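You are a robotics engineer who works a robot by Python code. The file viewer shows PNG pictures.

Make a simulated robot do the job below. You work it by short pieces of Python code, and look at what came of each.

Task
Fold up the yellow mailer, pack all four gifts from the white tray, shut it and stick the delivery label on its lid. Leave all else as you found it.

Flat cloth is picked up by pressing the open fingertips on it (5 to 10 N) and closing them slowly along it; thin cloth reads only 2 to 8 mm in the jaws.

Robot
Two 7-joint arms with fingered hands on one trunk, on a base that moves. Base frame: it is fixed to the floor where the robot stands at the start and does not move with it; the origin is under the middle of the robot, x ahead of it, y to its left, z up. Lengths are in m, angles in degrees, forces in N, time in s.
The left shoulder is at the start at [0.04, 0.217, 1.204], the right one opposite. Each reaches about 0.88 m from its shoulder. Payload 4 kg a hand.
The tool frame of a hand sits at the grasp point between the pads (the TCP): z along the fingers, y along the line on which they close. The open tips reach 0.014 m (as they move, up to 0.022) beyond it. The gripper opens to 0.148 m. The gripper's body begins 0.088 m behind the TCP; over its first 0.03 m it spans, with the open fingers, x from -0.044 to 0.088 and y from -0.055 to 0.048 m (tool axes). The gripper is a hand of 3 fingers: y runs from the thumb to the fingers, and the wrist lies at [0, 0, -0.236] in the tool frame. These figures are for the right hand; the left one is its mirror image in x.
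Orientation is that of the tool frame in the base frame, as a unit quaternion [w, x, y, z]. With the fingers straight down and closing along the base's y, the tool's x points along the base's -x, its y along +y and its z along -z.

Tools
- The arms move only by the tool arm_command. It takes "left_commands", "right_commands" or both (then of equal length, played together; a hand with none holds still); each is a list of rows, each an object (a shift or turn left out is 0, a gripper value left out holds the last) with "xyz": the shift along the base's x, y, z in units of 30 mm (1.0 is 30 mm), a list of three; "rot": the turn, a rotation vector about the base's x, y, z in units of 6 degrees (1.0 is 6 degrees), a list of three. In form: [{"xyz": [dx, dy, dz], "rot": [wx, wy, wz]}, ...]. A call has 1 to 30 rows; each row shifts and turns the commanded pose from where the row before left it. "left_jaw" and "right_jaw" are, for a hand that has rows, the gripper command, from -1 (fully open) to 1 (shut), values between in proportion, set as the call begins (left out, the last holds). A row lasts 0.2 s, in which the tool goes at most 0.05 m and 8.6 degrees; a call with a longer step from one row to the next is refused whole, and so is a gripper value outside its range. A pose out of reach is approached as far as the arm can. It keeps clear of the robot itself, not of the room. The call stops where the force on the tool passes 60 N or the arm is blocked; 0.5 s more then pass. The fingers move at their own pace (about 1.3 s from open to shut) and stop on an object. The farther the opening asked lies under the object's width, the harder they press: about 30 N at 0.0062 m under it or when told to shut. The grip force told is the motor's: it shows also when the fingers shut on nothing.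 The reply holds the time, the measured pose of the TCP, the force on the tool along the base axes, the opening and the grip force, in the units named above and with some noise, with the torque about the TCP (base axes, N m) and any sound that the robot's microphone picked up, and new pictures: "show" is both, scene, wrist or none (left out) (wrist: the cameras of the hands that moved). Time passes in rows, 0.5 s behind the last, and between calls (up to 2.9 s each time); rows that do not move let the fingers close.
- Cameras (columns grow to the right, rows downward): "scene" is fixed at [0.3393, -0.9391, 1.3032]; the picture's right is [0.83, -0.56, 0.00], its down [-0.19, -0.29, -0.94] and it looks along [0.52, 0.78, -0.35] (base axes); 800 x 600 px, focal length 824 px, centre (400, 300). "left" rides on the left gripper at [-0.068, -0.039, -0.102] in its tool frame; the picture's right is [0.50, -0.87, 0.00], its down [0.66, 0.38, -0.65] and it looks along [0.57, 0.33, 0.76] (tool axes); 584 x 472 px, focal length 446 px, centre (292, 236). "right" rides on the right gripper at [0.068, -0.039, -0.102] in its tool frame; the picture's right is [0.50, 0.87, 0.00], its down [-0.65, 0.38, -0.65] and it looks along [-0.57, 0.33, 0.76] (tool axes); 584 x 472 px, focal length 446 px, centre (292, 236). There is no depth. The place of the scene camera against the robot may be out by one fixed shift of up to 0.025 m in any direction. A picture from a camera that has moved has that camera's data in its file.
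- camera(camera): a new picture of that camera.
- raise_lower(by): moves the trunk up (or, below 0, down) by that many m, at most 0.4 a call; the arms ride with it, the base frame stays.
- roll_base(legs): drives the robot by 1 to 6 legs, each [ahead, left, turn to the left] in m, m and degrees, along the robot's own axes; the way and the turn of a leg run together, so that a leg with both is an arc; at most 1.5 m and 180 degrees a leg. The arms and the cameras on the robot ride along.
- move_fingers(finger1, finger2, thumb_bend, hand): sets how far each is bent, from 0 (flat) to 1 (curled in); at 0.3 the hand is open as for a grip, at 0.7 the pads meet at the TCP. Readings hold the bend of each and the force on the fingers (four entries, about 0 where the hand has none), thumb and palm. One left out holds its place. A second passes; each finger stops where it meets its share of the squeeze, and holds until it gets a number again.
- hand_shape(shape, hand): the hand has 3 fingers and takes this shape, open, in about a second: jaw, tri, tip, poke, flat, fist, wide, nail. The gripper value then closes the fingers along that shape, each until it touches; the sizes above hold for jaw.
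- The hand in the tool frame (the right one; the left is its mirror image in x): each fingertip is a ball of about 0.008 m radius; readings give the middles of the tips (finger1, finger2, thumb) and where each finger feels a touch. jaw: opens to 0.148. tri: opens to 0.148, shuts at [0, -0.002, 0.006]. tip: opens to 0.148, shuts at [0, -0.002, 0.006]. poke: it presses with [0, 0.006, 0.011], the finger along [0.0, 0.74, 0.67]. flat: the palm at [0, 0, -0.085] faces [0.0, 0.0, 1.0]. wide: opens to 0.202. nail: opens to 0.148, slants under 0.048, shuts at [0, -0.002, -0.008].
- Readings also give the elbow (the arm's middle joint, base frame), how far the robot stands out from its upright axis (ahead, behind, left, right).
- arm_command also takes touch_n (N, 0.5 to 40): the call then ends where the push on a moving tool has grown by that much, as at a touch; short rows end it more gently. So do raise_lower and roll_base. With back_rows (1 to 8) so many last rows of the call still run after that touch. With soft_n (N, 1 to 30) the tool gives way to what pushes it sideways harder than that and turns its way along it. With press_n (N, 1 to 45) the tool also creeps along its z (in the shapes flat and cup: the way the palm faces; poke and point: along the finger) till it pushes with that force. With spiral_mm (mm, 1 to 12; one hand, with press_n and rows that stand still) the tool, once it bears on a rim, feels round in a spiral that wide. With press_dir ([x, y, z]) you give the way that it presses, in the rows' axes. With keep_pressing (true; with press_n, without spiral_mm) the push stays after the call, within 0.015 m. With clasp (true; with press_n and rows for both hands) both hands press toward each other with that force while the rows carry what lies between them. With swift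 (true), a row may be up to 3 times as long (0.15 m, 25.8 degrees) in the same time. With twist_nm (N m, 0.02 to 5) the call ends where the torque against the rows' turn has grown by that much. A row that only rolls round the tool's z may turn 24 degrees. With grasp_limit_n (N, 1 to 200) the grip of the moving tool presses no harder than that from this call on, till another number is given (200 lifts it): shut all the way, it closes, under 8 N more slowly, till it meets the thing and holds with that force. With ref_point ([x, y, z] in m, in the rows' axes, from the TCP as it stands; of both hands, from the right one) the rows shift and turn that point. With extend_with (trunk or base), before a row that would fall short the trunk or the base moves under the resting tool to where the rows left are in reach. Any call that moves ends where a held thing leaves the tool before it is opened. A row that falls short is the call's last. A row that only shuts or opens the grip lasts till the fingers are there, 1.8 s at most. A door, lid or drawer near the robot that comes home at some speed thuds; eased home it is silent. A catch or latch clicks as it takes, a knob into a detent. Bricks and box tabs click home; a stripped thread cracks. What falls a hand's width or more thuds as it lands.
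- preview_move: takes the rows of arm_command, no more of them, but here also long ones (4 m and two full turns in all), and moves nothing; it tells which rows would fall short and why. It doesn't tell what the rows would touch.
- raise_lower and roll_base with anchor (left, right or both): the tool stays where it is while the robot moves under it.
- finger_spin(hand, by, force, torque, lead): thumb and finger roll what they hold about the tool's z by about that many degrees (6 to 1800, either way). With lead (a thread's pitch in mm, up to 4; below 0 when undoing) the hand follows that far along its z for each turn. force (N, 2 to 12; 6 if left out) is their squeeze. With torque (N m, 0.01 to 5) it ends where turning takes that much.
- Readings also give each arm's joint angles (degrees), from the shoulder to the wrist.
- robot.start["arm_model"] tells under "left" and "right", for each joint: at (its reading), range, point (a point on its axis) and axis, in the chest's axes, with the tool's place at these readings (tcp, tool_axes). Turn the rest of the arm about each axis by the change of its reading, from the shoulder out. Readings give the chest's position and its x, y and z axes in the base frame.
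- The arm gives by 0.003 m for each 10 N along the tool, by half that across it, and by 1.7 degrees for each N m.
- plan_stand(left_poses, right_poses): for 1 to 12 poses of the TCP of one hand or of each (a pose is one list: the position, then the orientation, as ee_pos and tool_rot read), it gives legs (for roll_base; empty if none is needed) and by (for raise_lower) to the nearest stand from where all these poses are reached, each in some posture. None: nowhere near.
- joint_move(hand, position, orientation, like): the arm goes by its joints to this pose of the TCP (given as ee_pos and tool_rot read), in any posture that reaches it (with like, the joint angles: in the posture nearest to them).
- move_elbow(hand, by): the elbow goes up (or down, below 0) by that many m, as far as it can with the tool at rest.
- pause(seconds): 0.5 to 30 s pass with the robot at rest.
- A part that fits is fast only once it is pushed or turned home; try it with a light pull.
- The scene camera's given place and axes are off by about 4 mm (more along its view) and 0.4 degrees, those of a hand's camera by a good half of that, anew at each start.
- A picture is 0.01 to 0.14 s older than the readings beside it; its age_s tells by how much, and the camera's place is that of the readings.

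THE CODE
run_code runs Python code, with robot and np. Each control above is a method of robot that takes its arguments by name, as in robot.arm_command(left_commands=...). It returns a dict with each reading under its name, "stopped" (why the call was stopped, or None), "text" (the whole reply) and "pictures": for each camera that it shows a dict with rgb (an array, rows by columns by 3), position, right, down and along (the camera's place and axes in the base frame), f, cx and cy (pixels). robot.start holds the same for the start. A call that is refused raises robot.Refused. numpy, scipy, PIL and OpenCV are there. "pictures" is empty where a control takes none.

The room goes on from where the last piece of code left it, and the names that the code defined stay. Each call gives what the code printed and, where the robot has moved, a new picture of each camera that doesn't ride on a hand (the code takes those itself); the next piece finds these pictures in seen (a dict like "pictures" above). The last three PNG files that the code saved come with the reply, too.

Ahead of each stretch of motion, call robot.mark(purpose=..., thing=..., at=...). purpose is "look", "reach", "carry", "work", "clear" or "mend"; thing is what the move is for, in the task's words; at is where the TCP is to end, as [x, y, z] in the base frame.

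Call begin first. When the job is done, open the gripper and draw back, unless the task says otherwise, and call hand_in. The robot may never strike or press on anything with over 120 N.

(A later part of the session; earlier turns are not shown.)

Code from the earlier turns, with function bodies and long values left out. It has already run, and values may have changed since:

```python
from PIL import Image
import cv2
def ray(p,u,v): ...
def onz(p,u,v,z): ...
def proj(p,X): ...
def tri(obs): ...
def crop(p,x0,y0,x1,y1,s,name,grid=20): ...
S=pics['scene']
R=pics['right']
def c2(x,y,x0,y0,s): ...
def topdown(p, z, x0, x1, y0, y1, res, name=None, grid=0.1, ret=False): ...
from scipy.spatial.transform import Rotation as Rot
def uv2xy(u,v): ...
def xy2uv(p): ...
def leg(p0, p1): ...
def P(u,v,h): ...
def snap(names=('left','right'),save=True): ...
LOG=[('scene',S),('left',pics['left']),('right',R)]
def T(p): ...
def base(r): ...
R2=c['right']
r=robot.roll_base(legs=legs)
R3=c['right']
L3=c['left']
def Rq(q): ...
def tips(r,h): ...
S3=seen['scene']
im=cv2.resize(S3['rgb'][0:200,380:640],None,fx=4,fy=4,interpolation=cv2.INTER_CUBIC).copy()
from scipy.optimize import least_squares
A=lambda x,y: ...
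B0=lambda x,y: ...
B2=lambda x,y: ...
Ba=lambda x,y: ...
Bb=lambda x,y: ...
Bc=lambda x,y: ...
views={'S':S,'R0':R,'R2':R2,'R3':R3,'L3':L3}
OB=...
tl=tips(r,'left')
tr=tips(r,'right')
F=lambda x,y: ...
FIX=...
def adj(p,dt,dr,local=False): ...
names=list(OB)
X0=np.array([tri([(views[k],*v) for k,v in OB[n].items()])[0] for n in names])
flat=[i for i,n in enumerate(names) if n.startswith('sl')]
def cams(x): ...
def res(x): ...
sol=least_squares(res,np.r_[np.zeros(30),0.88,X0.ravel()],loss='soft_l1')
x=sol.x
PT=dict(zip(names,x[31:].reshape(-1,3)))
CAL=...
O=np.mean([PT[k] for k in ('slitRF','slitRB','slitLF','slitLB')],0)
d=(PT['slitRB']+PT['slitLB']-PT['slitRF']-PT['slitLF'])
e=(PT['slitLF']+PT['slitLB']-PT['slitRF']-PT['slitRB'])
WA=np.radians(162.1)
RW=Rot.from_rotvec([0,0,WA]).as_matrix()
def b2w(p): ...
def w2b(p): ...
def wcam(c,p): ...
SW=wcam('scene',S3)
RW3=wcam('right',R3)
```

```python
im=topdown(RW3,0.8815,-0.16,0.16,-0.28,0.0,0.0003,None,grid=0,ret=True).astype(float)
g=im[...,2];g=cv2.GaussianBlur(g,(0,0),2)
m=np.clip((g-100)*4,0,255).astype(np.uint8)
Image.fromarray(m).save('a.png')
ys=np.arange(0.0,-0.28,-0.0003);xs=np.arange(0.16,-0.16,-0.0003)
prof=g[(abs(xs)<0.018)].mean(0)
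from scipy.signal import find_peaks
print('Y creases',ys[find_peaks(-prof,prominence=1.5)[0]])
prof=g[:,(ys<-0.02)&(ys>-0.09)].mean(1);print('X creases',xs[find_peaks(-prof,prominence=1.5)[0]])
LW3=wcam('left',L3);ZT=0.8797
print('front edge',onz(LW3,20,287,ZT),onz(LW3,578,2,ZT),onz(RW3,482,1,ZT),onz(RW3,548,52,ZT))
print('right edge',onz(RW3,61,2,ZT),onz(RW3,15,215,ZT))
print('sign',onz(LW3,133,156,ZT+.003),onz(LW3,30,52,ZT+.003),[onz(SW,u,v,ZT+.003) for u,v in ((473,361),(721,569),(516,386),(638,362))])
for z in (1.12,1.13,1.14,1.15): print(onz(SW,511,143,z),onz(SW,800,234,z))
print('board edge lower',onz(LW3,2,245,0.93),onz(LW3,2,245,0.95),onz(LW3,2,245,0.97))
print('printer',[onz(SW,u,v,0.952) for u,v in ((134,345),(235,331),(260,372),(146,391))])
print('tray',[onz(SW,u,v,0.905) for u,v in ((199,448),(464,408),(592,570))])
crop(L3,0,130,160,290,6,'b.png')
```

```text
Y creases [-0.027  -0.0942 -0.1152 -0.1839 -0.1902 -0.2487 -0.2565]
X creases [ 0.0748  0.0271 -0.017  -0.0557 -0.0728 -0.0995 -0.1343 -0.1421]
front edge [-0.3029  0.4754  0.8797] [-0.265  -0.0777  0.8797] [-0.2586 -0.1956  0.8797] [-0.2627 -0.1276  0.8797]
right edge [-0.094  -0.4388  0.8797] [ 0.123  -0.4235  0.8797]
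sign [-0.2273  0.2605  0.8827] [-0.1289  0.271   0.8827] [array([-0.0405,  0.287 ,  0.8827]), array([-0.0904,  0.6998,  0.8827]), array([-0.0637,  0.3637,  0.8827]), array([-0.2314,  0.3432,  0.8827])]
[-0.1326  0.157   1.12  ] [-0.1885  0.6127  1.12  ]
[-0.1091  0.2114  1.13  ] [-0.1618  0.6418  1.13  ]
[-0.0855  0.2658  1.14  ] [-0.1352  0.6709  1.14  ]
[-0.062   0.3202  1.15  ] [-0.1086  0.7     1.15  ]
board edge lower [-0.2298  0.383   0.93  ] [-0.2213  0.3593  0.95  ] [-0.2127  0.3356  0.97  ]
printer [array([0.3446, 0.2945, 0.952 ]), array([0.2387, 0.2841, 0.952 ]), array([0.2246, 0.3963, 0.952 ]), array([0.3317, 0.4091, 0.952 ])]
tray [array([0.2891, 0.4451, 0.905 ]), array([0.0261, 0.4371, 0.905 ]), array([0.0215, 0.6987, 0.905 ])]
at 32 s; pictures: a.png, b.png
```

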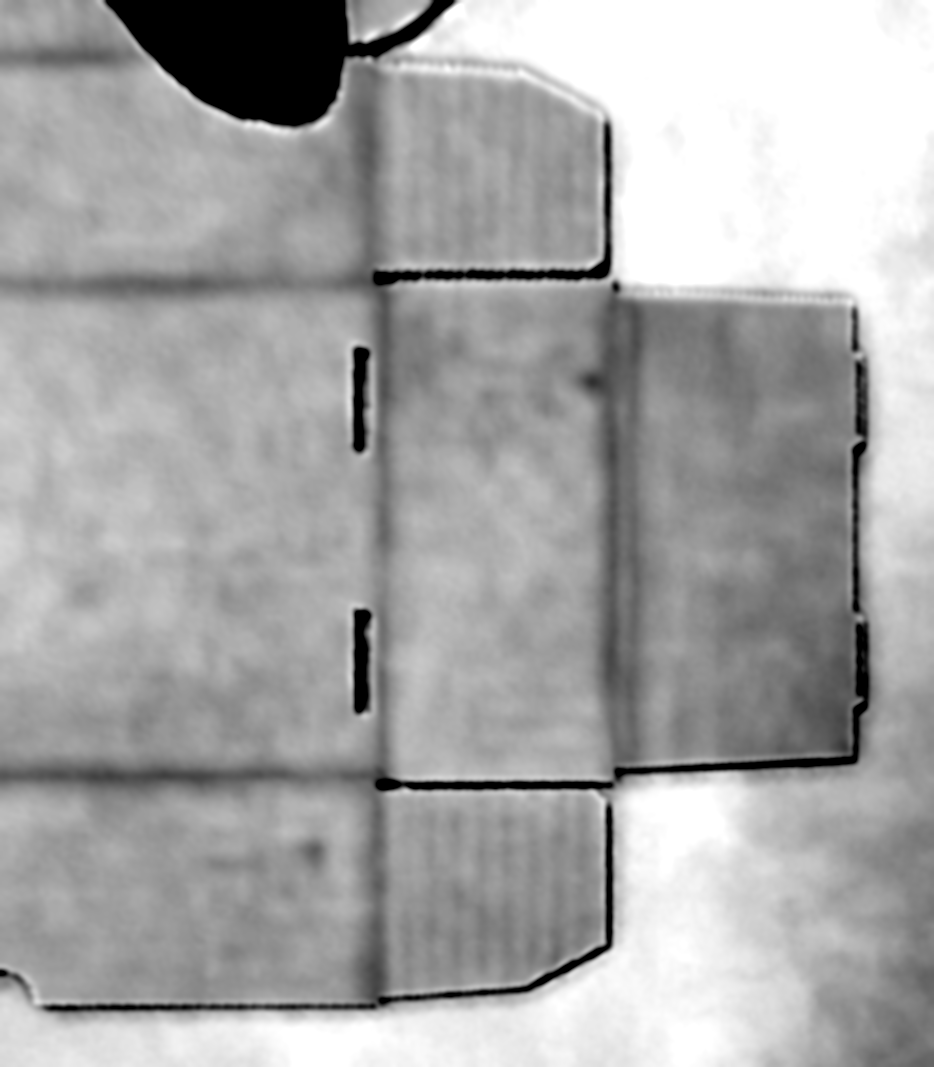

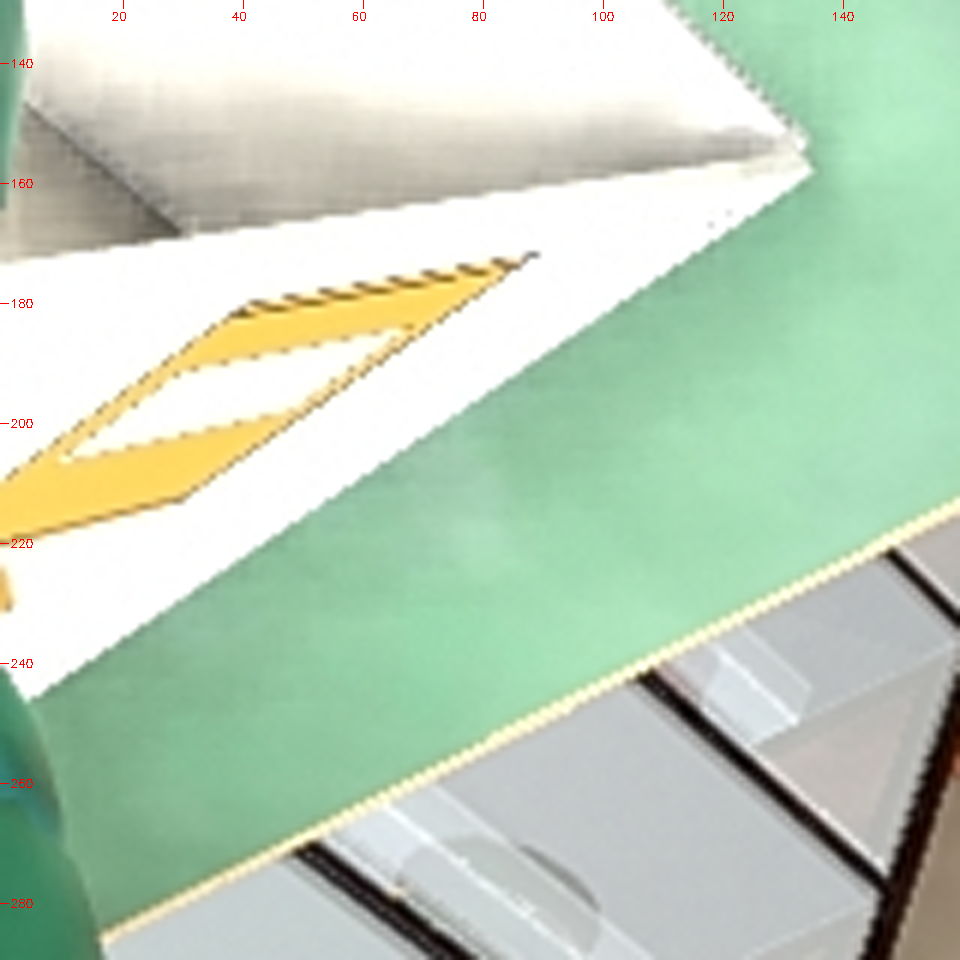

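```python
from scipy.spatial.transform import Slerp
R0=np.diag([-1.,1,-1])
def rx(a): return Rot.from_euler('x',a,degrees=True).as_matrix()
def ry(a): return Rot.from_euler('y',a,degrees=True).as_matrix()
def rz(a): return Rot.from_euler('z',a,degrees=True).as_matrix()
def ori(yaw=0,tilt=0,az=0):
    # fingers down, turned by yaw; then fingers lean by tilt toward azimuth az (work frame)
    return rz(az)@ry(-tilt)@rz(-az)@rz(yaw)@R0
ST={'r':r};CMD={}
def pose(h,r=None):
    r=r or ST['r'];return b2w(r[h+'_ee_pos']),RW.T@Rq(r[h+'_tool_rot'])
def force(h,r=None):
    r=r or ST['r'];return np.array(r[h+'_ft_force'])@RW
def wtips(h,r=None):
    r=r or ST['r'];return b2w(tips(r,h))
def sync(hs=('left','right')):
    for h in hs: CMD[h]=pose(h)
sync()
def rep(r=None,hs=('left','right')):
    r=r or ST['r']
    for h in hs:
        p,Rm=pose(h,r)
        print(h[0].upper(),'p',p,'z',Rm[:,2].round(2),'y',Rm[:,1].round(2),'F',force(h,r).round(1),'M',(np.array(r[h+'_wrist_torque'])@RW).round(2),'open',r[h+'_opening'],'grip',r[h+'_grasp_force'],r[h+'_shape'],r[h+'_bend'],'ff',r[h+'_finger forces'])
        print('   tips',wtips(h,r).round(4).tolist(),'elbow',b2w(r[h+'_elbow']).round(3),'q',r[h+'_joint angles'])
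    known=('clock','left_ee','left_tool','left_ft','left_wrist','left_open','left_grasp','left_shape','left_bend','left_finger f','left_fingertips','left_joint','left_elbow','right_ee','right_tool','right_ft','right_wrist','right_open','right_grasp','right_shape','right_bend','right_finger f','right_fingertips','right_joint','right_elbow','trunk travel','robot x','stands out','chest','stops so far')
    ex=[l for l in r['text'].split('\n') if not l.startswith(known)]
    print('t',r['clock'],'chest',b2w(r['chest position']).round(3),*ex,sep=' | ')
def rows_of(h,seq):
    p,Rm=CMD[h];out=[]
    for q,Q in seq:
        out.append({'xyz':(RW@(np.asarray(q)-p)/0.03).tolist(),'rot':(np.degrees(RW@Rot.from_matrix(Q@Rm.T).as_rotvec())/6).tolist()});p,Rm=np.asarray(q,float),Q
    return out
def interp(h,wps,v=0.04,w=8,n=None,smooth=True):
    P_=[CMD[h]]+[(np.asarray(p,float) if p is not None else None,Q) for p,Q in wps]
    for i in range(1,len(P_)):
        P_[i]=(P_[i][0] if P_[i][0] is not None else P_[i-1][0],P_[i][1] if P_[i][1] is not None else P_[i-1][1])
    d=[max(np.linalg.norm(b[0]-a[0])/v,np.degrees(Rot.from_matrix(b[1]@a[1].T).magnitude())/w,1e-4) for a,b in zip(P_,P_[1:])]
    t=np.r_[0,np.cumsum(d)];N=max(1,int(np.ceil(t[-1]+(1 if smooth and t[-1]>1.5 else 0)-1e-6)))
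    if n is not None and n==0: return N
    N=n or N
    wts=np.ones(N)
    if smooth and N>2: wts[0]=wts[-1]=0.5
    s=np.minimum(np.cumsum(wts)/wts.sum()*t[-1],t[-1])
    sl=Slerp(t,Rot.from_matrix([a[1] for a in P_]));pp=np.array([a[0] for a in P_])
    return [(np.array([np.interp(x,t,pp[:,k]) for k in range(3)]),sl(x).as_matrix()) for x in s]
def play(seqs,preview=False,**kw):
    N=max(len(s) for s in seqs.values())
    seqs={h:list(s)+[s[-1]]*(N-len(s)) for h,s in seqs.items()}
    if preview:
        print(robot.preview_move(**{h+'_commands':rows_of(h,s) for h,s in seqs.items()})['text']);return
    for i in range(0,N,30):
        part={h:s[i:i+30] for h,s in seqs.items()}
        r=robot.arm_command(**{h+'_commands':rows_of(h,s) for h,s in part.items()},**kw);ST['r']=r
        for h,s in part.items(): CMD[h]=(np.array(s[-1][0],float),s[-1][1])
        if r['stopped'] or any(k in kw for k in('press_n','soft_n')) or 'short' in r['text']:
            sync(list(part))
        if r['stopped']: break
    return r
def move(L=None,R=None,v=0.04,w=8,hold=0,smooth=True,preview=False,**kw):
    W_={h:x for h,x in (('left',L),('right',R)) if x is not None}
    N=max(interp(h,x,v,w,0,smooth) for h,x in W_.items())
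    seqs={h:interp(h,x,v,w,N,smooth) for h,x in W_.items()}
    seqs={h:s+[s[-1]]*hold for h,s in seqs.items()}
    return play(seqs,preview,**kw)
def mark(purpose,thing,p): robot.mark(purpose=purpose,thing=thing,at=[round(float(a),4) for a in w2b(p)])
def look(names=('left','right'),save=True):
    o={}
    for c in names:
        p=robot.camera(camera=c)['pictures'][c];LOG.append((c,p));o[c]=wcam(c,p)
        if save: Image.fromarray(p['rgb']).save(c+'.png')
    return o
AM=robot.start['arm_model']
def fk(h,q):
    m=AM[h];Rm=np.eye(3);t=np.zeros(3);pts=[]
    for i in range(7):
        a=np.array(m['axis'][i]);a=a/np.linalg.norm(a);c0=np.array(m['point'][i]);pts.append(Rm@c0+t)
        Ri=Rot.from_rotvec(a*np.radians(q[i]-m['at'][i])).as_matrix()
        t=t+Rm@(c0-Ri@c0);Rm=Rm@Ri
    return Rm@np.array(m['tcp'])+t,Rm@np.array(m['tool_axes']).T,np.array(pts)
def chest(r=None):
    r=r or ST['r'];return b2w(r['chest position']),RW.T@np.array(r['chest axes']).T
for h in('left','right'):
    cp,cR=chest();p,Rm,pts=fk(h,r[h+'_joint angles']);print(cp+cR@p,pose(h)[0],np.abs(cR@Rm-pose(h)[1]).max(),cp+pts@cR.T)
rep()
move(L=[((-0.30,0.16,1.12),ori(-80,22,65))],preview=True)
```

```text
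[-0.19    0.0941  1.1039] [-0.1841  0.0935  1.1021] 0.004655616997193579 [[-0.5625  0.0456  1.204 ]
 [-0.5672  0.1156  1.2041]
 [-0.4912  0.1915  1.2255]
 [-0.2946  0.3471  1.2839]
 [-0.2429  0.2726  1.3078]
 [-0.1906  0.094   1.3395]
 [-0.1904  0.094   1.2845]]
[-0.1913 -0.3032  1.1212] [-0.1857 -0.3034  1.118 ] 0.0063716661790371686 [[-0.543  -0.2466  1.204 ]
 [-0.5383 -0.3166  1.2039]
 [-0.4622 -0.3943  1.2172]
 [-0.2663 -0.5554  1.2611]
 [-0.2241 -0.4803  1.2984]
 [-0.1923 -0.3035  1.3568]
 [-0.1921 -0.3034  1.3018]]
L p [-0.1841  0.0935  1.1021] z [-0.  0. -1.] y [-0.07  1.    0.  ] F [-0.1  0.4  0.1] M [0.03 0.01 0.01] open 0.1479 grip 0.1 jaw [0.3, 0.3, 0.3] ff [0.1, 0.0, 0.0, 0.1, 0.0, 0.0]
   tips [[-0.1163, 0.1401, 1.0954], [-0.2578, 0.1299, 1.0964], [-0.1783, 0.0112, 1.0961]] elbow [-0.293  0.348  1.285] q [104.8, 40.2, -83.1, 115.5, -115.8, 123.9, -55.7]
R p [-0.1857 -0.3034  1.118 ] z [-0.  0. -1.] y [-0.07  1.    0.  ] F [-0.   0.1  0.1] M [ 0.02  0.04 -0.03] open 0.1481 grip 0.0 jaw [0.3, 0.3, 0.3] ff [0.0, 0.0, 0.0, 0.1, 0.1, 0.0]
   tips [[-0.2598, -0.2683, 1.1121], [-0.1172, -0.2577, 1.1123], [-0.1798, -0.3855, 1.1125]] elbow [-0.26  -0.556  1.261] q [100.6, 48.9, -72.3, 120.6, -122.9, 138.1, 113.3]
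t | 32.4 | chest | [-0.588 -0.103  1.203]
every row is in reach
left fingertips at the last pose, as now bent (base frame): [[1.159, -0.12, 1.101], [1.145, -0.254, 1.145], [1.271, -0.208, 1.097]]
at 32 s; pictures: scene
```

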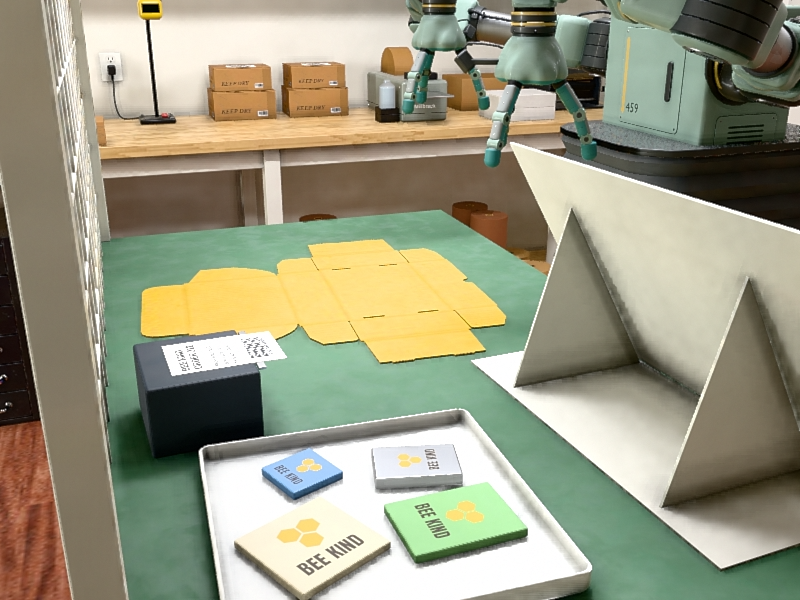

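```python
mark('look','folding instructions for the yellow mailer',(-0.30,0.18,1.12))
move(L=[((-0.30,0.18,1.12),ori(-85,22,65))]);rep()
c=look(('left',))
def rectify(p,o,ex,ey,w,h,res,name):
    a,b=np.meshgrid(np.arange(0,w,res),np.arange(0,h,res))
    Pn=np.asarray(o)+a[...,None]*np.asarray(ex)+b[...,None]*np.asarray(ey)
    uv=proj(p,Pn).astype(np.float32)
    im=cv2.remap(p['rgb'],uv[...,0],uv[...,1],cv2.INTER_CUBIC);Image.fromarray(im).save(name);return im
tr_=np.array([-0.0855,0.2658,1.14]);br_=np.array([-0.2273,0.2605,0.8827]);ex=np.array([0.12,-0.993,0]);ey=(br_-tr_)/np.linalg.norm(br_-tr_)
_=rectify(c['left'],tr_-ex*0.44-ey*0.02,ex,ey,0.46,0.34,0.0004,'a.png')
```

```text
L p [-0.2983  0.1794  1.1211] z [ 0.15  0.34 -0.93] y [0.98 0.06 0.18] F [-0.7  0.3  0. ] M [-0.    0.04  0.04] open 0.1479 grip 0.0 jaw [0.3, 0.3, 0.3] ff [0.0, 0.1, 0.0, 0.0, 0.0, 0.0]
   tips [[-0.248, 0.1177, 1.0995], [-0.2651, 0.2506, 1.146], [-0.3785, 0.1763, 1.1009]] elbow [-0.368  0.374  1.37 ] q [128.3, 46.8, -98.7, 144.4, -112.3, 125.9, -129.8]
R p [-0.1854 -0.3029  1.118 ] z [-0. -0. -1.] y [-0.07  1.   -0.  ] F [-0.6  0.5 -0.2] M [ 0.02 -0.03  0.01] open 0.1481 grip 0.1 jaw [0.3, 0.3, 0.3] ff [0.0, 0.0, 0.0, 0.1, 0.0, 0.0]
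   tips [[-0.2595, -0.2679, 1.112], [-0.1169, -0.2573, 1.1122], [-0.1795, -0.3851, 1.1126]] elbow [-0.262 -0.554  1.259] q [100.5, 48.9, -72.4, 120.5, -122.9, 138.1, 113.2]
t | 36.2 | chest | [-0.587 -0.102  1.204] | left joints allow a turn about the tool's z of: [40.0, -320.0]
at 36 s; pictures: scene, left.png, a.png
```

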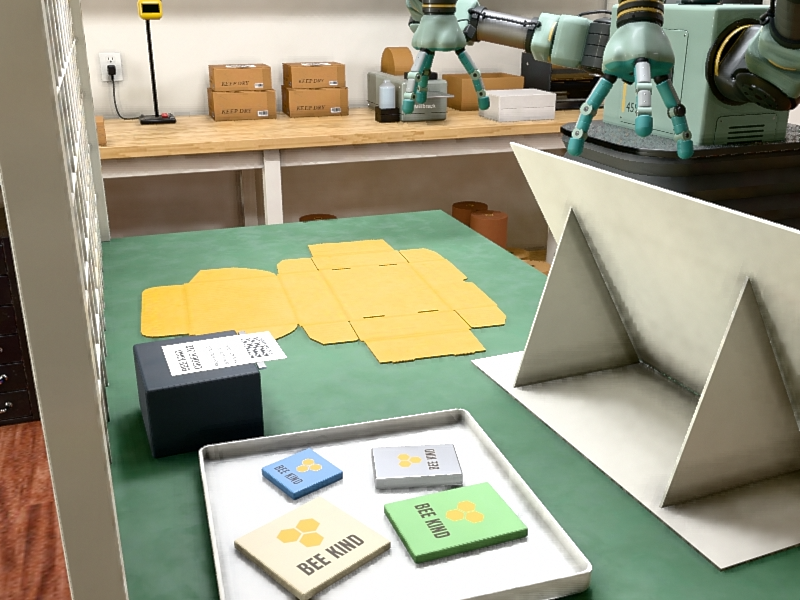

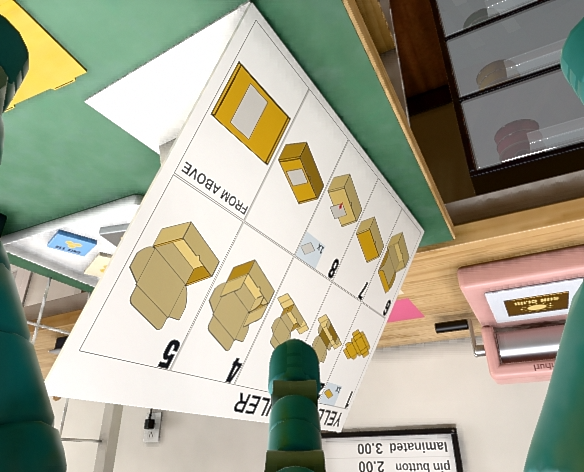

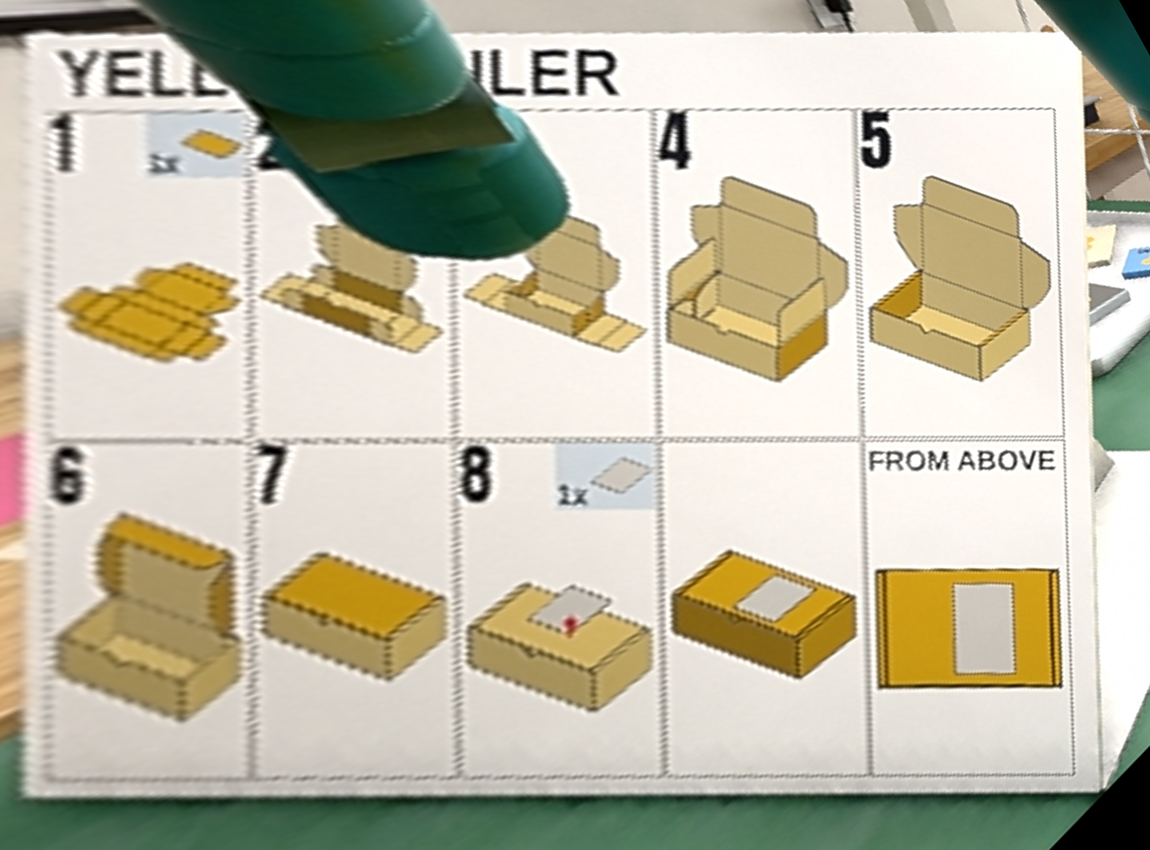

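```python
def jaw(o): return float(np.clip(1-2*o/0.148,-1,1))
mark('reach','yellow mailer (hold its base, lift its front wall)',(-0.165,0.055,0.925))
ST['r']=robot.hand_shape(shape='nail',hand='left')
move(L=[((-0.22,0.09,1.0),ori(-88,15,20)),((-0.165,0.055,0.925),ori(-90,15,0))],
     R=[((-0.03,-0.12,1.0),ori(0,10,45)),((0.025,-0.06,0.915),ori(0,10,45))],left_jaw=jaw(0.025),right_jaw=jaw(0.04));rep()
print(ST['r']['left_fingertips'],ST['r']['right_fingertips'])
c=look()
s=look(('scene',),False)['scene'];crop(s,300,130,540,340,4.5,'a.png')
```

```text
L p [-0.1638  0.0566  0.9272] z [ 0.25  0.   -0.97] y [0.97 0.01 0.25] F [-0.5 -0.2 -0.8] M [ 0.04  0.   -0.06] open 0.0253 grip 0.0 nail [0.69, 0.69, 0.56] ff [0.1, 0.0, 0.1, 0.1, 0.0, 0.0]
   tips [[-0.156, 0.0387, 0.9372], [-0.1568, 0.0744, 0.9377], [-0.1858, 0.056, 0.9293]] elbow [-0.262  0.322  1.211] q [92.8, 35.6, -103.0, 127.6, -138.9, 95.6, -117.2]
R p [ 0.0234 -0.0613  0.9169] z [ 0.12  0.12 -0.99] y [-0.01  0.99  0.12] F [ 0.8 -0.4  0.1] M [-0.01 -0.01 -0.05] open 0.0394 grip 0.2 jaw [0.59, 0.59, 0.59] ff [0.1, 0.0, 0.0, 0.0, 0.0, 0.1]
   tips [[0.0006, -0.0458, 0.9101], [0.0473, -0.0477, 0.9159], [0.0244, -0.089, 0.9075]] elbow [-0.175 -0.316  1.134] q [77.9, 8.0, -76.3, 66.0, -141.4, 104.0, 116.9]
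t | 40.5 | chest | [-0.585 -0.102  1.202] | left joints allow a turn about the tool's z of: [90.0, -320.0] | right joints allow a turn about the tool's z of: [60.0, -300.0]
[[-0.0179, 0.0099, -0.0078], [0.0178, 0.0095, -0.0084], [-0.0004, -0.0208, -0.0075]] [[0.0235, 0.0147, 0.0057], [-0.0235, 0.0132, 0.0056], [-0.0001, -0.0286, 0.0061]]
at 41 s; pictures: scene, left.png, right.png, a.png
```

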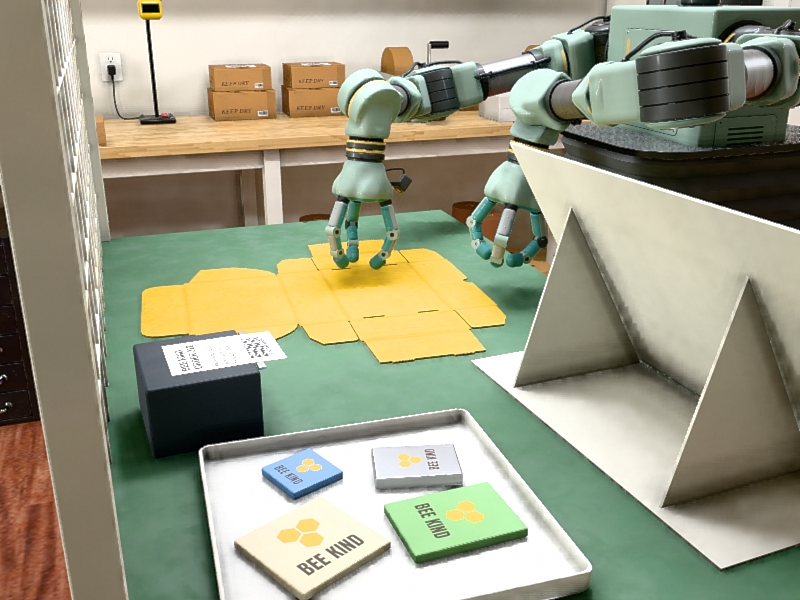

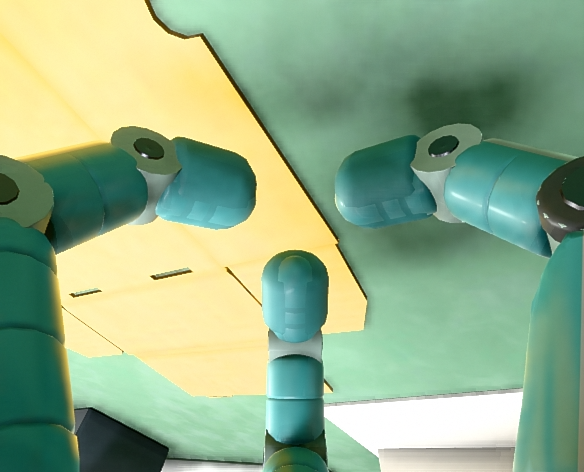

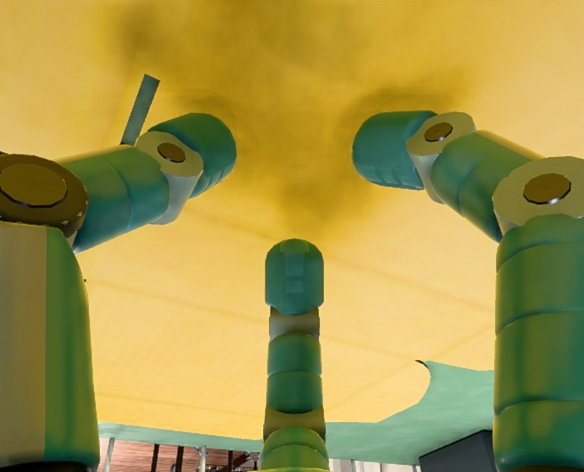

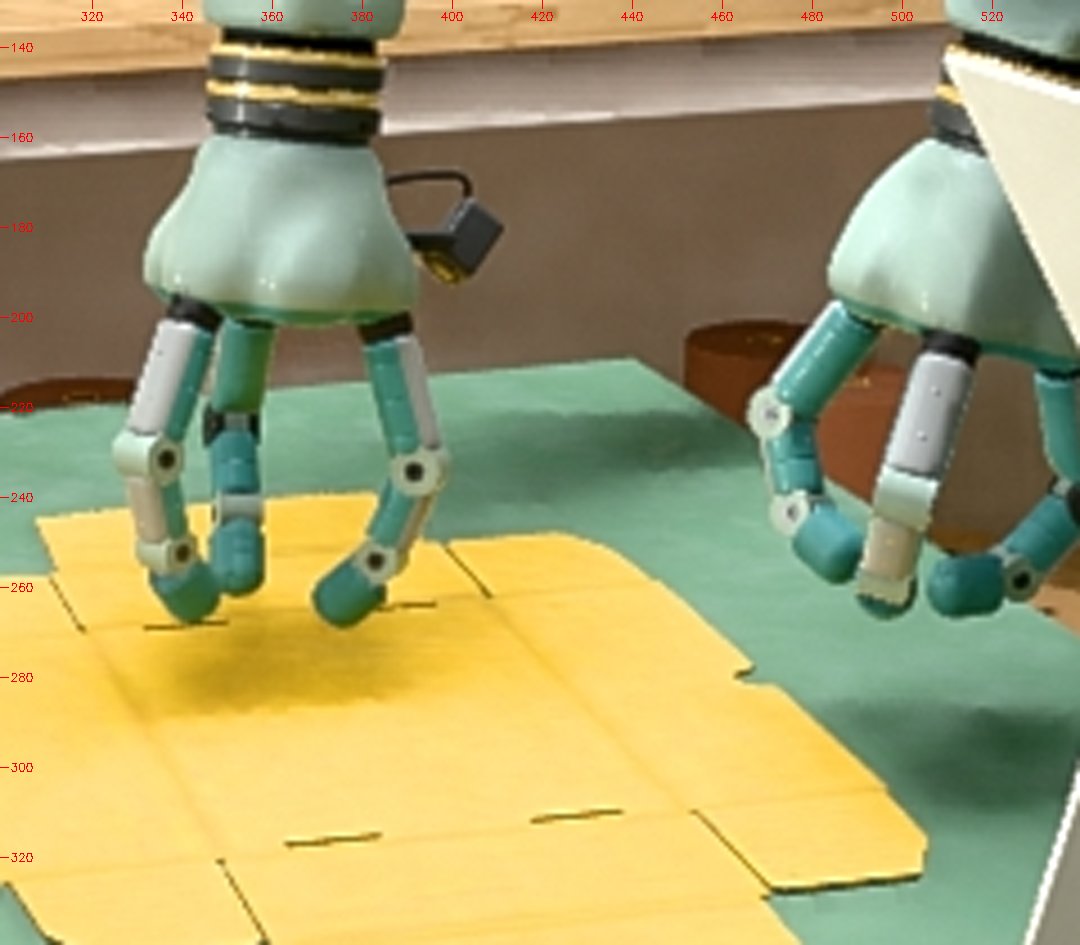

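```python
mark('work','yellow mailer (hold its base down)',(0.01,-0.07,0.895))
move(R=[((0.01,-0.07,0.903),ori(0))]);
move(R=[((0.01,-0.07,0.885),None)],v=0.002,smooth=False,touch_n=4);rep(hs=['right'])
tp=np.array(ST['r']['left_fingertips'][2]);Q=ori(-90,7,0)
mark('reach','front wall of the yellow mailer',np.array([-0.160,0.055,0.888])-Q@tp)
move(L=[(np.array([-0.160,0.055,0.897])-Q@tp,Q)])
move(L=[(np.array([-0.160,0.055,0.880])-Q@tp,Q)],v=0.0015,smooth=False,touch_n=2);rep()
c=look(('left',))
s=look(('scene',),False)['scene'];crop(s,300,180,540,340,4.5,'a.png')
```

```text
R p [ 0.0093 -0.0704  0.8979] z [ 0.  0. -1.] y [0. 1. 0.] F [-0.5 -0.6  1.7] M [-0.   -0.02 -0.02] open 0.0396 grip 0.1 jaw [0.59, 0.59, 0.59] ff [0.6, 0.5, 0.0, 0.0, 0.7, 0.0]
   tips [[-0.0142, -0.0556, 0.8922], [0.0328, -0.0572, 0.8924], [0.0093, -0.099, 0.8917]] elbow [-0.175 -0.286  1.139] q [79.7, 3.3, -81.6, 55.9, -138.6, 109.9, 110.2]
t | 43.4 | chest | [-0.585 -0.102  1.202] | right_touch: [[0.0232, 0.0125, 0.0152], [-0.0233, 0.013, 0.0152], [0.0011, -0.0295, 0.0157]] | right joints allow a turn about the tool's z of: [70.0, -290.0] | stopped in row 7 (right hand): the force on the tool changed by as much as was asked; the commanded pose now lies on the row's line, as far along as the tool got
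L p [-0.1375  0.0544  0.8816] z [ 0.11 -0.   -0.99] y [0.99 0.01 0.11] F [ 0.4 -0.4  1.5] M [-0.02  0.05 -0.01] open 0.0254 grip 0.0 nail [0.69, 0.69, 0.56] ff [0.6, 0.4, 0.0, 0.0, 0.7, 0.0]
   tips [[-0.1283, 0.0366, 0.8905], [-0.1292, 0.0723, 0.891], [-0.159, 0.0537, 0.8867]] elbow [-0.252  0.309  1.187] q [88.2, 32.7, -103.8, 113.2, -130.9, 90.6, -127.0]
R p [ 0.0093 -0.0704  0.8976] z [ 0.  0. -1.] y [0. 1. 0.] F [ 0.3 -1.   1.2] M [0.03 0.04 0.05] open 0.041 grip 0.1 jaw [0.59, 0.59, 0.59] ff [0.3, 0.2, 0.1, 0.0, 0.0, 0.0]
   tips [[-0.0142, -0.0556, 0.8919], [0.0328, -0.0572, 0.8921], [0.0093, -0.0989, 0.8914]] elbow [-0.177 -0.285  1.141] q [79.7, 3.5, -81.6, 56.5, -138.6, 109.9, 110.5]
t | 48.3 | chest | [-0.585 -0.102  1.202] | left_touch: [[-0.0165, 0.0029, -0.0006], [0.0156, 0.0032, -0.0015], [-0.0002, -0.0213, -0.0007]] | left joints allow a turn about the tool's z of: [60.0, -330.0] | stopped in row 12 (left hand): the force on the tool changed by as much as was asked; the commanded pose now lies on the row's line, as far along as the tool got
at 48 s; pictures: scene, left.png, a.png
```

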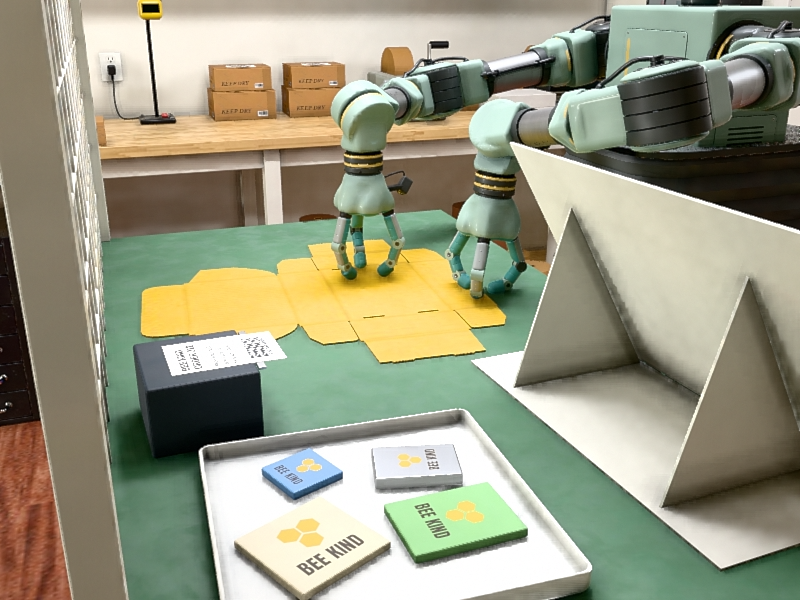

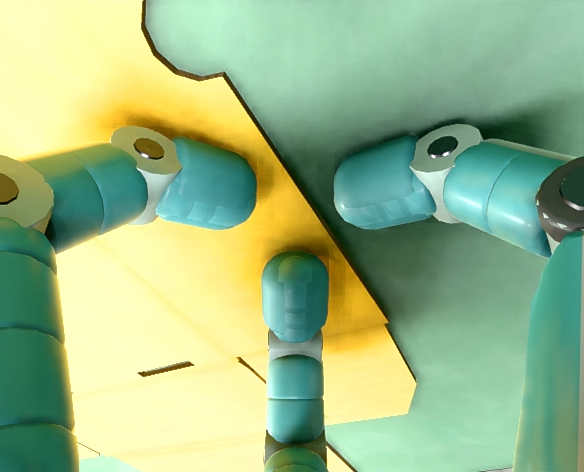

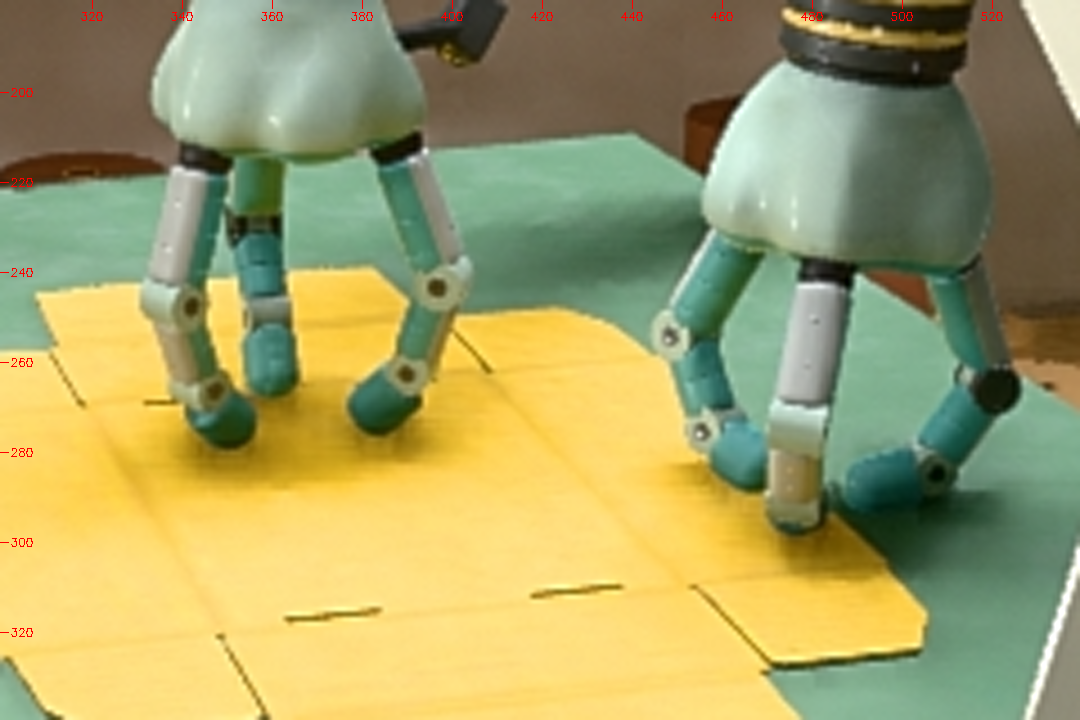

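```python
mark('work','yellow mailer (hold its base down)',(0.01,-0.07,0.896))
r=play({'right':[CMD['right']]*4},press_n=10,keep_pressing=True);rep(hs=['right'])
Q=ori(-90,15,0);tp=np.array([0,-0.039,0.007])
mark('reach','front wall of the yellow mailer',np.array([-0.153,0.06,0.89])-Q@tp)
move(L=[(pose('left')[0]+[0.005,0,0.016],None),(np.array([-0.154,0.06,0.898])-Q@tp,Q)],v=0.01,w=3,hold=2,left_jaw=jaw(0.06));rep(hs=['left'])
tp=np.array(ST['r']['left_fingertips'][2]);print(ST['r']['left_fingertips'])
move(L=[(np.array([-0.154,0.06,0.884])-Q@tp,Q)],v=0.0015,smooth=False,touch_n=1.5);rep()
c=look(('left',))
```

```text
R p [ 0.0092 -0.0682  0.8964] z [ 0.01  0.   -1.  ] y [-0.  1.  0.] F [0.4 1.7 8.4] M [-0.12  0.01  0.02] open 0.0373 grip 0.0 jaw [0.62, 0.62, 0.6] ff [1.4, 1.1, 0.0, 0.0, 6.3, 0.1]
   tips [[-0.0107, -0.0566, 0.8924], [0.0303, -0.0561, 0.8916], [0.0091, -0.092, 0.8913]] elbow [-0.178 -0.282  1.141] q [79.5, 3.3, -81.7, 56.1, -138.7, 109.6, 110.5]
t | 49.7 | chest | [-0.586 -0.101  1.202] | left_mean force: [-0.23, 0.18, 1.59] | right_mean force: [0.28, 0.53, 6.7] | right_still pressing with: 10 | right_touch: [[0.0206, 0.0103, 0.0136], [-0.0193, 0.0127, 0.0138], [0.0019, -0.025, 0.0142]] | right joints allow a turn about the tool's z of: [70.0, -290.0]
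L p [-0.1173  0.0594  0.9166] z [ 0.26  0.01 -0.97] y [0.97 0.   0.26] F [ 0.4  0.1 -0.5] M [-0.02  0.02  0.01] open 0.0603 grip 0.2 nail [0.55, 0.55, 0.44] ff [0.0, 0.0, 0.1, 0.0, 0.1, 0.1]
   tips [[-0.0983, 0.0266, 0.9218], [-0.0997, 0.0924, 0.9226], [-0.1538, 0.059, 0.9078]] elbow [-0.257  0.317  1.208] q [92.0, 34.3, -103.9, 117.5, -136.9, 90.7, -123.6]
t | 52.0 | chest | [-0.587 -0.102  1.202] | left_mean force: [0.05, -0.1, -0.08] | right_mean force: [-0.45, -0.97, 10.72] | right_still pressing with: 10 | right_touch: [[0.0264, 0.0138, 0.0159], -, [0.001, -0.032, 0.0165]] | left joints allow a turn about the tool's z of: [70.0, -320.0]
[[-0.0328, 0.0196, -0.0003], [0.033, 0.0185, -0.0011], [-0.0004, -0.0376, -0.001]]
L p [-0.1162  0.061   0.8986] z [ 0.26  0.01 -0.97] y [ 0.97 -0.    0.26] F [-0.2  0.2  1.7] M [ 0.01  0.03 -0.02] open 0.0594 grip 0.1 nail [0.55, 0.55, 0.45] ff [0.1, 0.0, 0.0, 0.0, 1.6, 0.0]
   tips [[-0.0973, 0.0282, 0.9037], [-0.0986, 0.094, 0.9046], [-0.1528, 0.0606, 0.8899]] elbow [-0.26   0.319  1.197] q [90.0, 34.2, -104.8, 116.6, -138.4, 89.2, -123.0]
R p [ 0.0091 -0.07    0.8976] z [ 0.  0. -1.] y [0. 1. 0.] F [-1.6  1.6 10.7] M [-0.16  0.12 -0.04] open 0.0386 grip 0.1 jaw [0.59, 0.6, 0.6] ff [4.1, 0.0, 0.0, 0.0, 6.8, 0.1]
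   tips [[-0.0147, -0.0553, 0.8925], [0.0336, -0.0567, 0.8923], [0.0088, -0.0967, 0.8913]] elbow [-0.177 -0.283  1.143] q [79.7, 3.2, -81.7, 55.7, -138.4, 109.8, 110.2]
t | 55.3 | chest | [-0.588 -0.102  1.201] | left_touch: [-, -, [-0.0013, -0.0383, 0.0074]] | right_still pressing with: 10 | right_touch: [[0.0224, 0.0129, 0.0147], -, [-0.0006, -0.0291, 0.0148]] | left joints allow a turn about the tool's z of: [80.0, -320.0] | stopped in row 14 (left hand): the force on the tool changed by as much as was asked; the commanded pose now lies on the row's line, as far along as the tool got
at 55 s; pictures: scene, left.png
```

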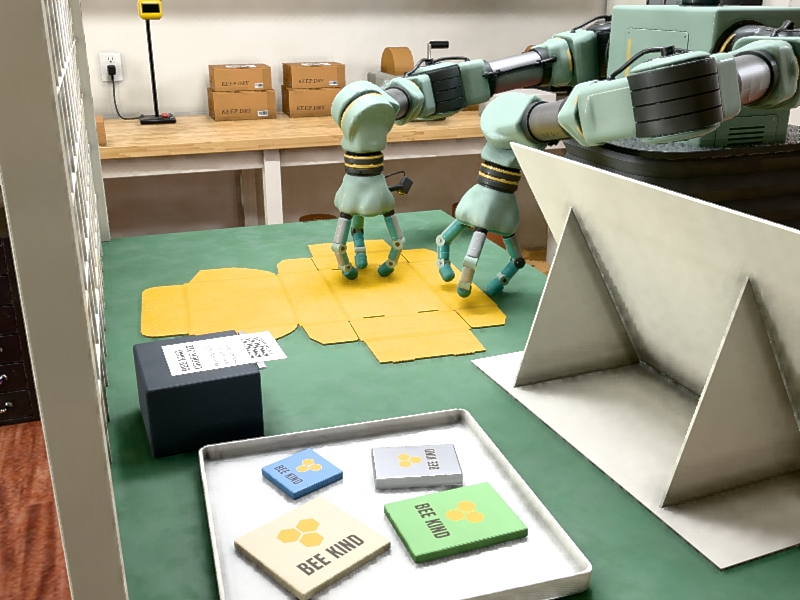

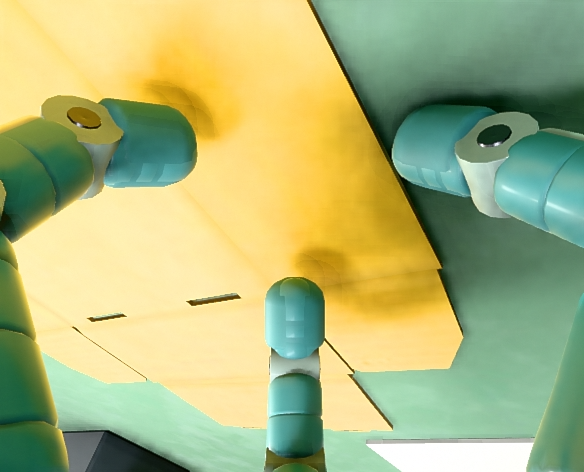

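```python
def touchw(h,r=None):
    r=r or ST['r'];t=r.get(h+'_touch');p,Q=pose(h,r)
    if t is None: return None
    return [ (p+Q@np.array(a)).round(4).tolist() if isinstance(a,(list,tuple)) else None for a in t]
mark('work','front wall of the yellow mailer',CMD['left'][0]+[0.014,0,0])
p,Q=CMD['left']
move(L=[(p+[0.002,0,0.0002],None),(p+[0.016,0,0.0002],None)],v=0.001,smooth=False,touch_n=3);rep(hs=['left']);print(touchw('left'))
c=look(('left',))
s=look(('scene',),False)['scene'];crop(s,420,240,540,340,9,'a.png')
```

```text
L p [-0.1061  0.0605  0.898 ] z [ 0.26  0.01 -0.97] y [ 0.97 -0.    0.26] F [-1.  -0.5  0.3] M [ 0.02 -0.   -0.01] open 0.0594 grip 0.1 nail [0.55, 0.55, 0.44] ff [0.0, 0.0, 0.1, 0.0, 1.2, 0.1]
   tips [[-0.0872, 0.0277, 0.9031], [-0.0886, 0.0935, 0.904], [-0.1431, 0.0606, 0.8906]] elbow [-0.261  0.314  1.2  ] q [90.1, 33.7, -104.6, 114.5, -137.4, 88.5, -124.4]
t | 58.7 | chest | [-0.588 -0.102  1.201] | left_touch: [-, -, [-0.0021, -0.0374, 0.0053]] | right_still pressing with: 10 | right_touch: [[0.0239, 0.0128, 0.0153], [-0.024, 0.0124, 0.0143], [0.0018, -0.0299, 0.0154]] | left joints allow a turn about the tool's z of: [70.0, -320.0] | stopped in row 14 (left hand): the force on the tool changed by as much as was asked; the commanded pose now lies on the row's line, as far along as the tool got
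[None, None, [-0.1409, 0.0584, 0.8832]]
at 59 s; pictures: scene, left.png, a.png
```

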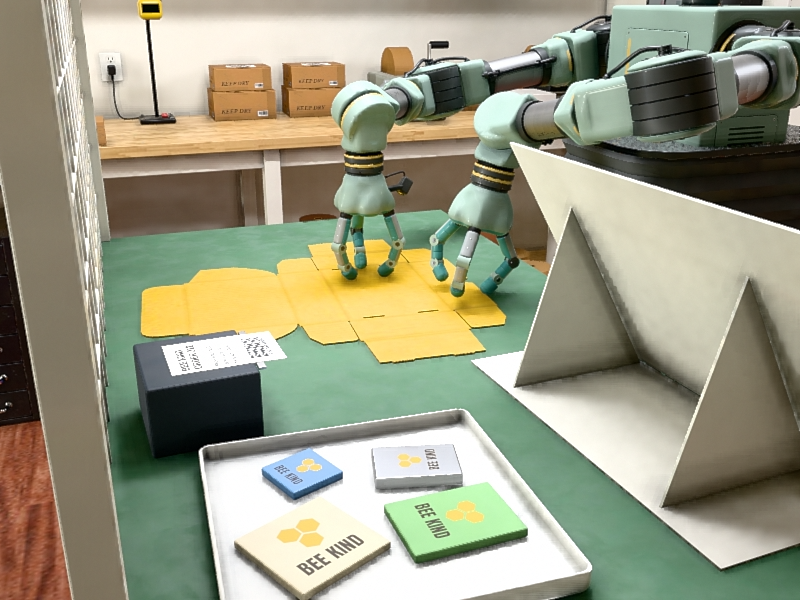

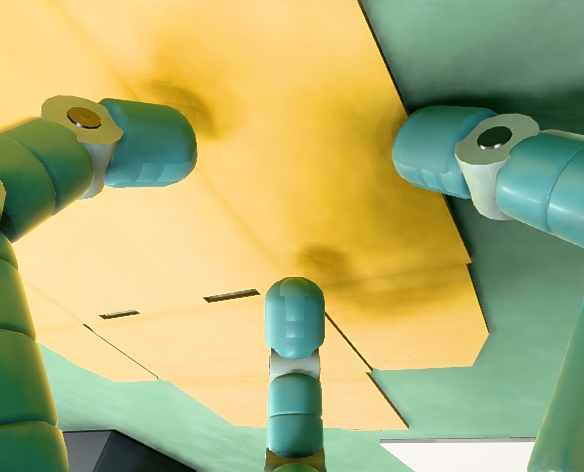

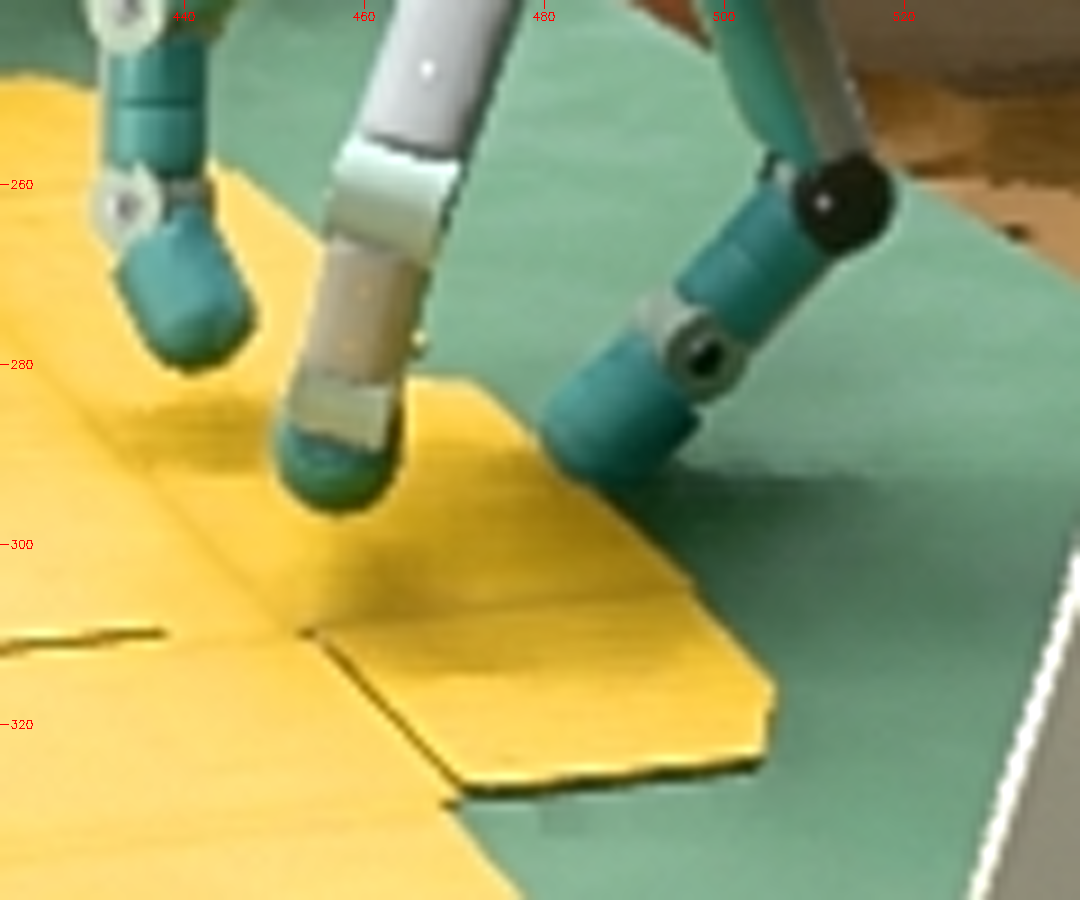

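```python
p,Q=CMD['left'];rr=0.068
arc=lambda th: p+np.array([rr*(1-np.cos(np.radians(th))),0,rr*np.sin(np.radians(th))])
mark('work','front wall of the yellow mailer',arc(14))
seq=[(arc(t),Q) for t in (0,0,1,2.5,5,8,11,14)]
r=play({'left':seq},press_n=3,press_dir=(RW@[1,0,0]).tolist());rep(hs=['left']);print(touchw('left'))
c=look(('left',))
s=look(('scene',),False)['scene'];crop(s,420,240,540,340,9,'a.png')
```

```text
L p [-0.1015  0.0604  0.914 ] z [ 0.26  0.01 -0.97] y [0.97 0.   0.26] F [-0.9  0.1 -0.2] M [0.02 0.01 0.02] open 0.0594 grip 0.2 nail [0.55, 0.55, 0.45] ff [0.1, 0.0, 0.0, 0.0, 0.0, 0.0]
   tips [[-0.0826, 0.0276, 0.9192], [-0.084, 0.0934, 0.92], [-0.1384, 0.0606, 0.906]] elbow [-0.255  0.314  1.207] q [92.0, 33.7, -104.0, 114.0, -135.4, 89.3, -125.8]
t | 60.9 | chest | [-0.586 -0.102  1.201] | right_still pressing with: 10 | right_touch: [[0.0237, 0.0123, 0.0152], [-0.0246, 0.0131, 0.0141], [0.0002, -0.0315, 0.0157]] | left joints allow a turn about the tool's z of: [70.0, -320.0]
None
at 61 s; pictures: scene, left.png, a.png
```

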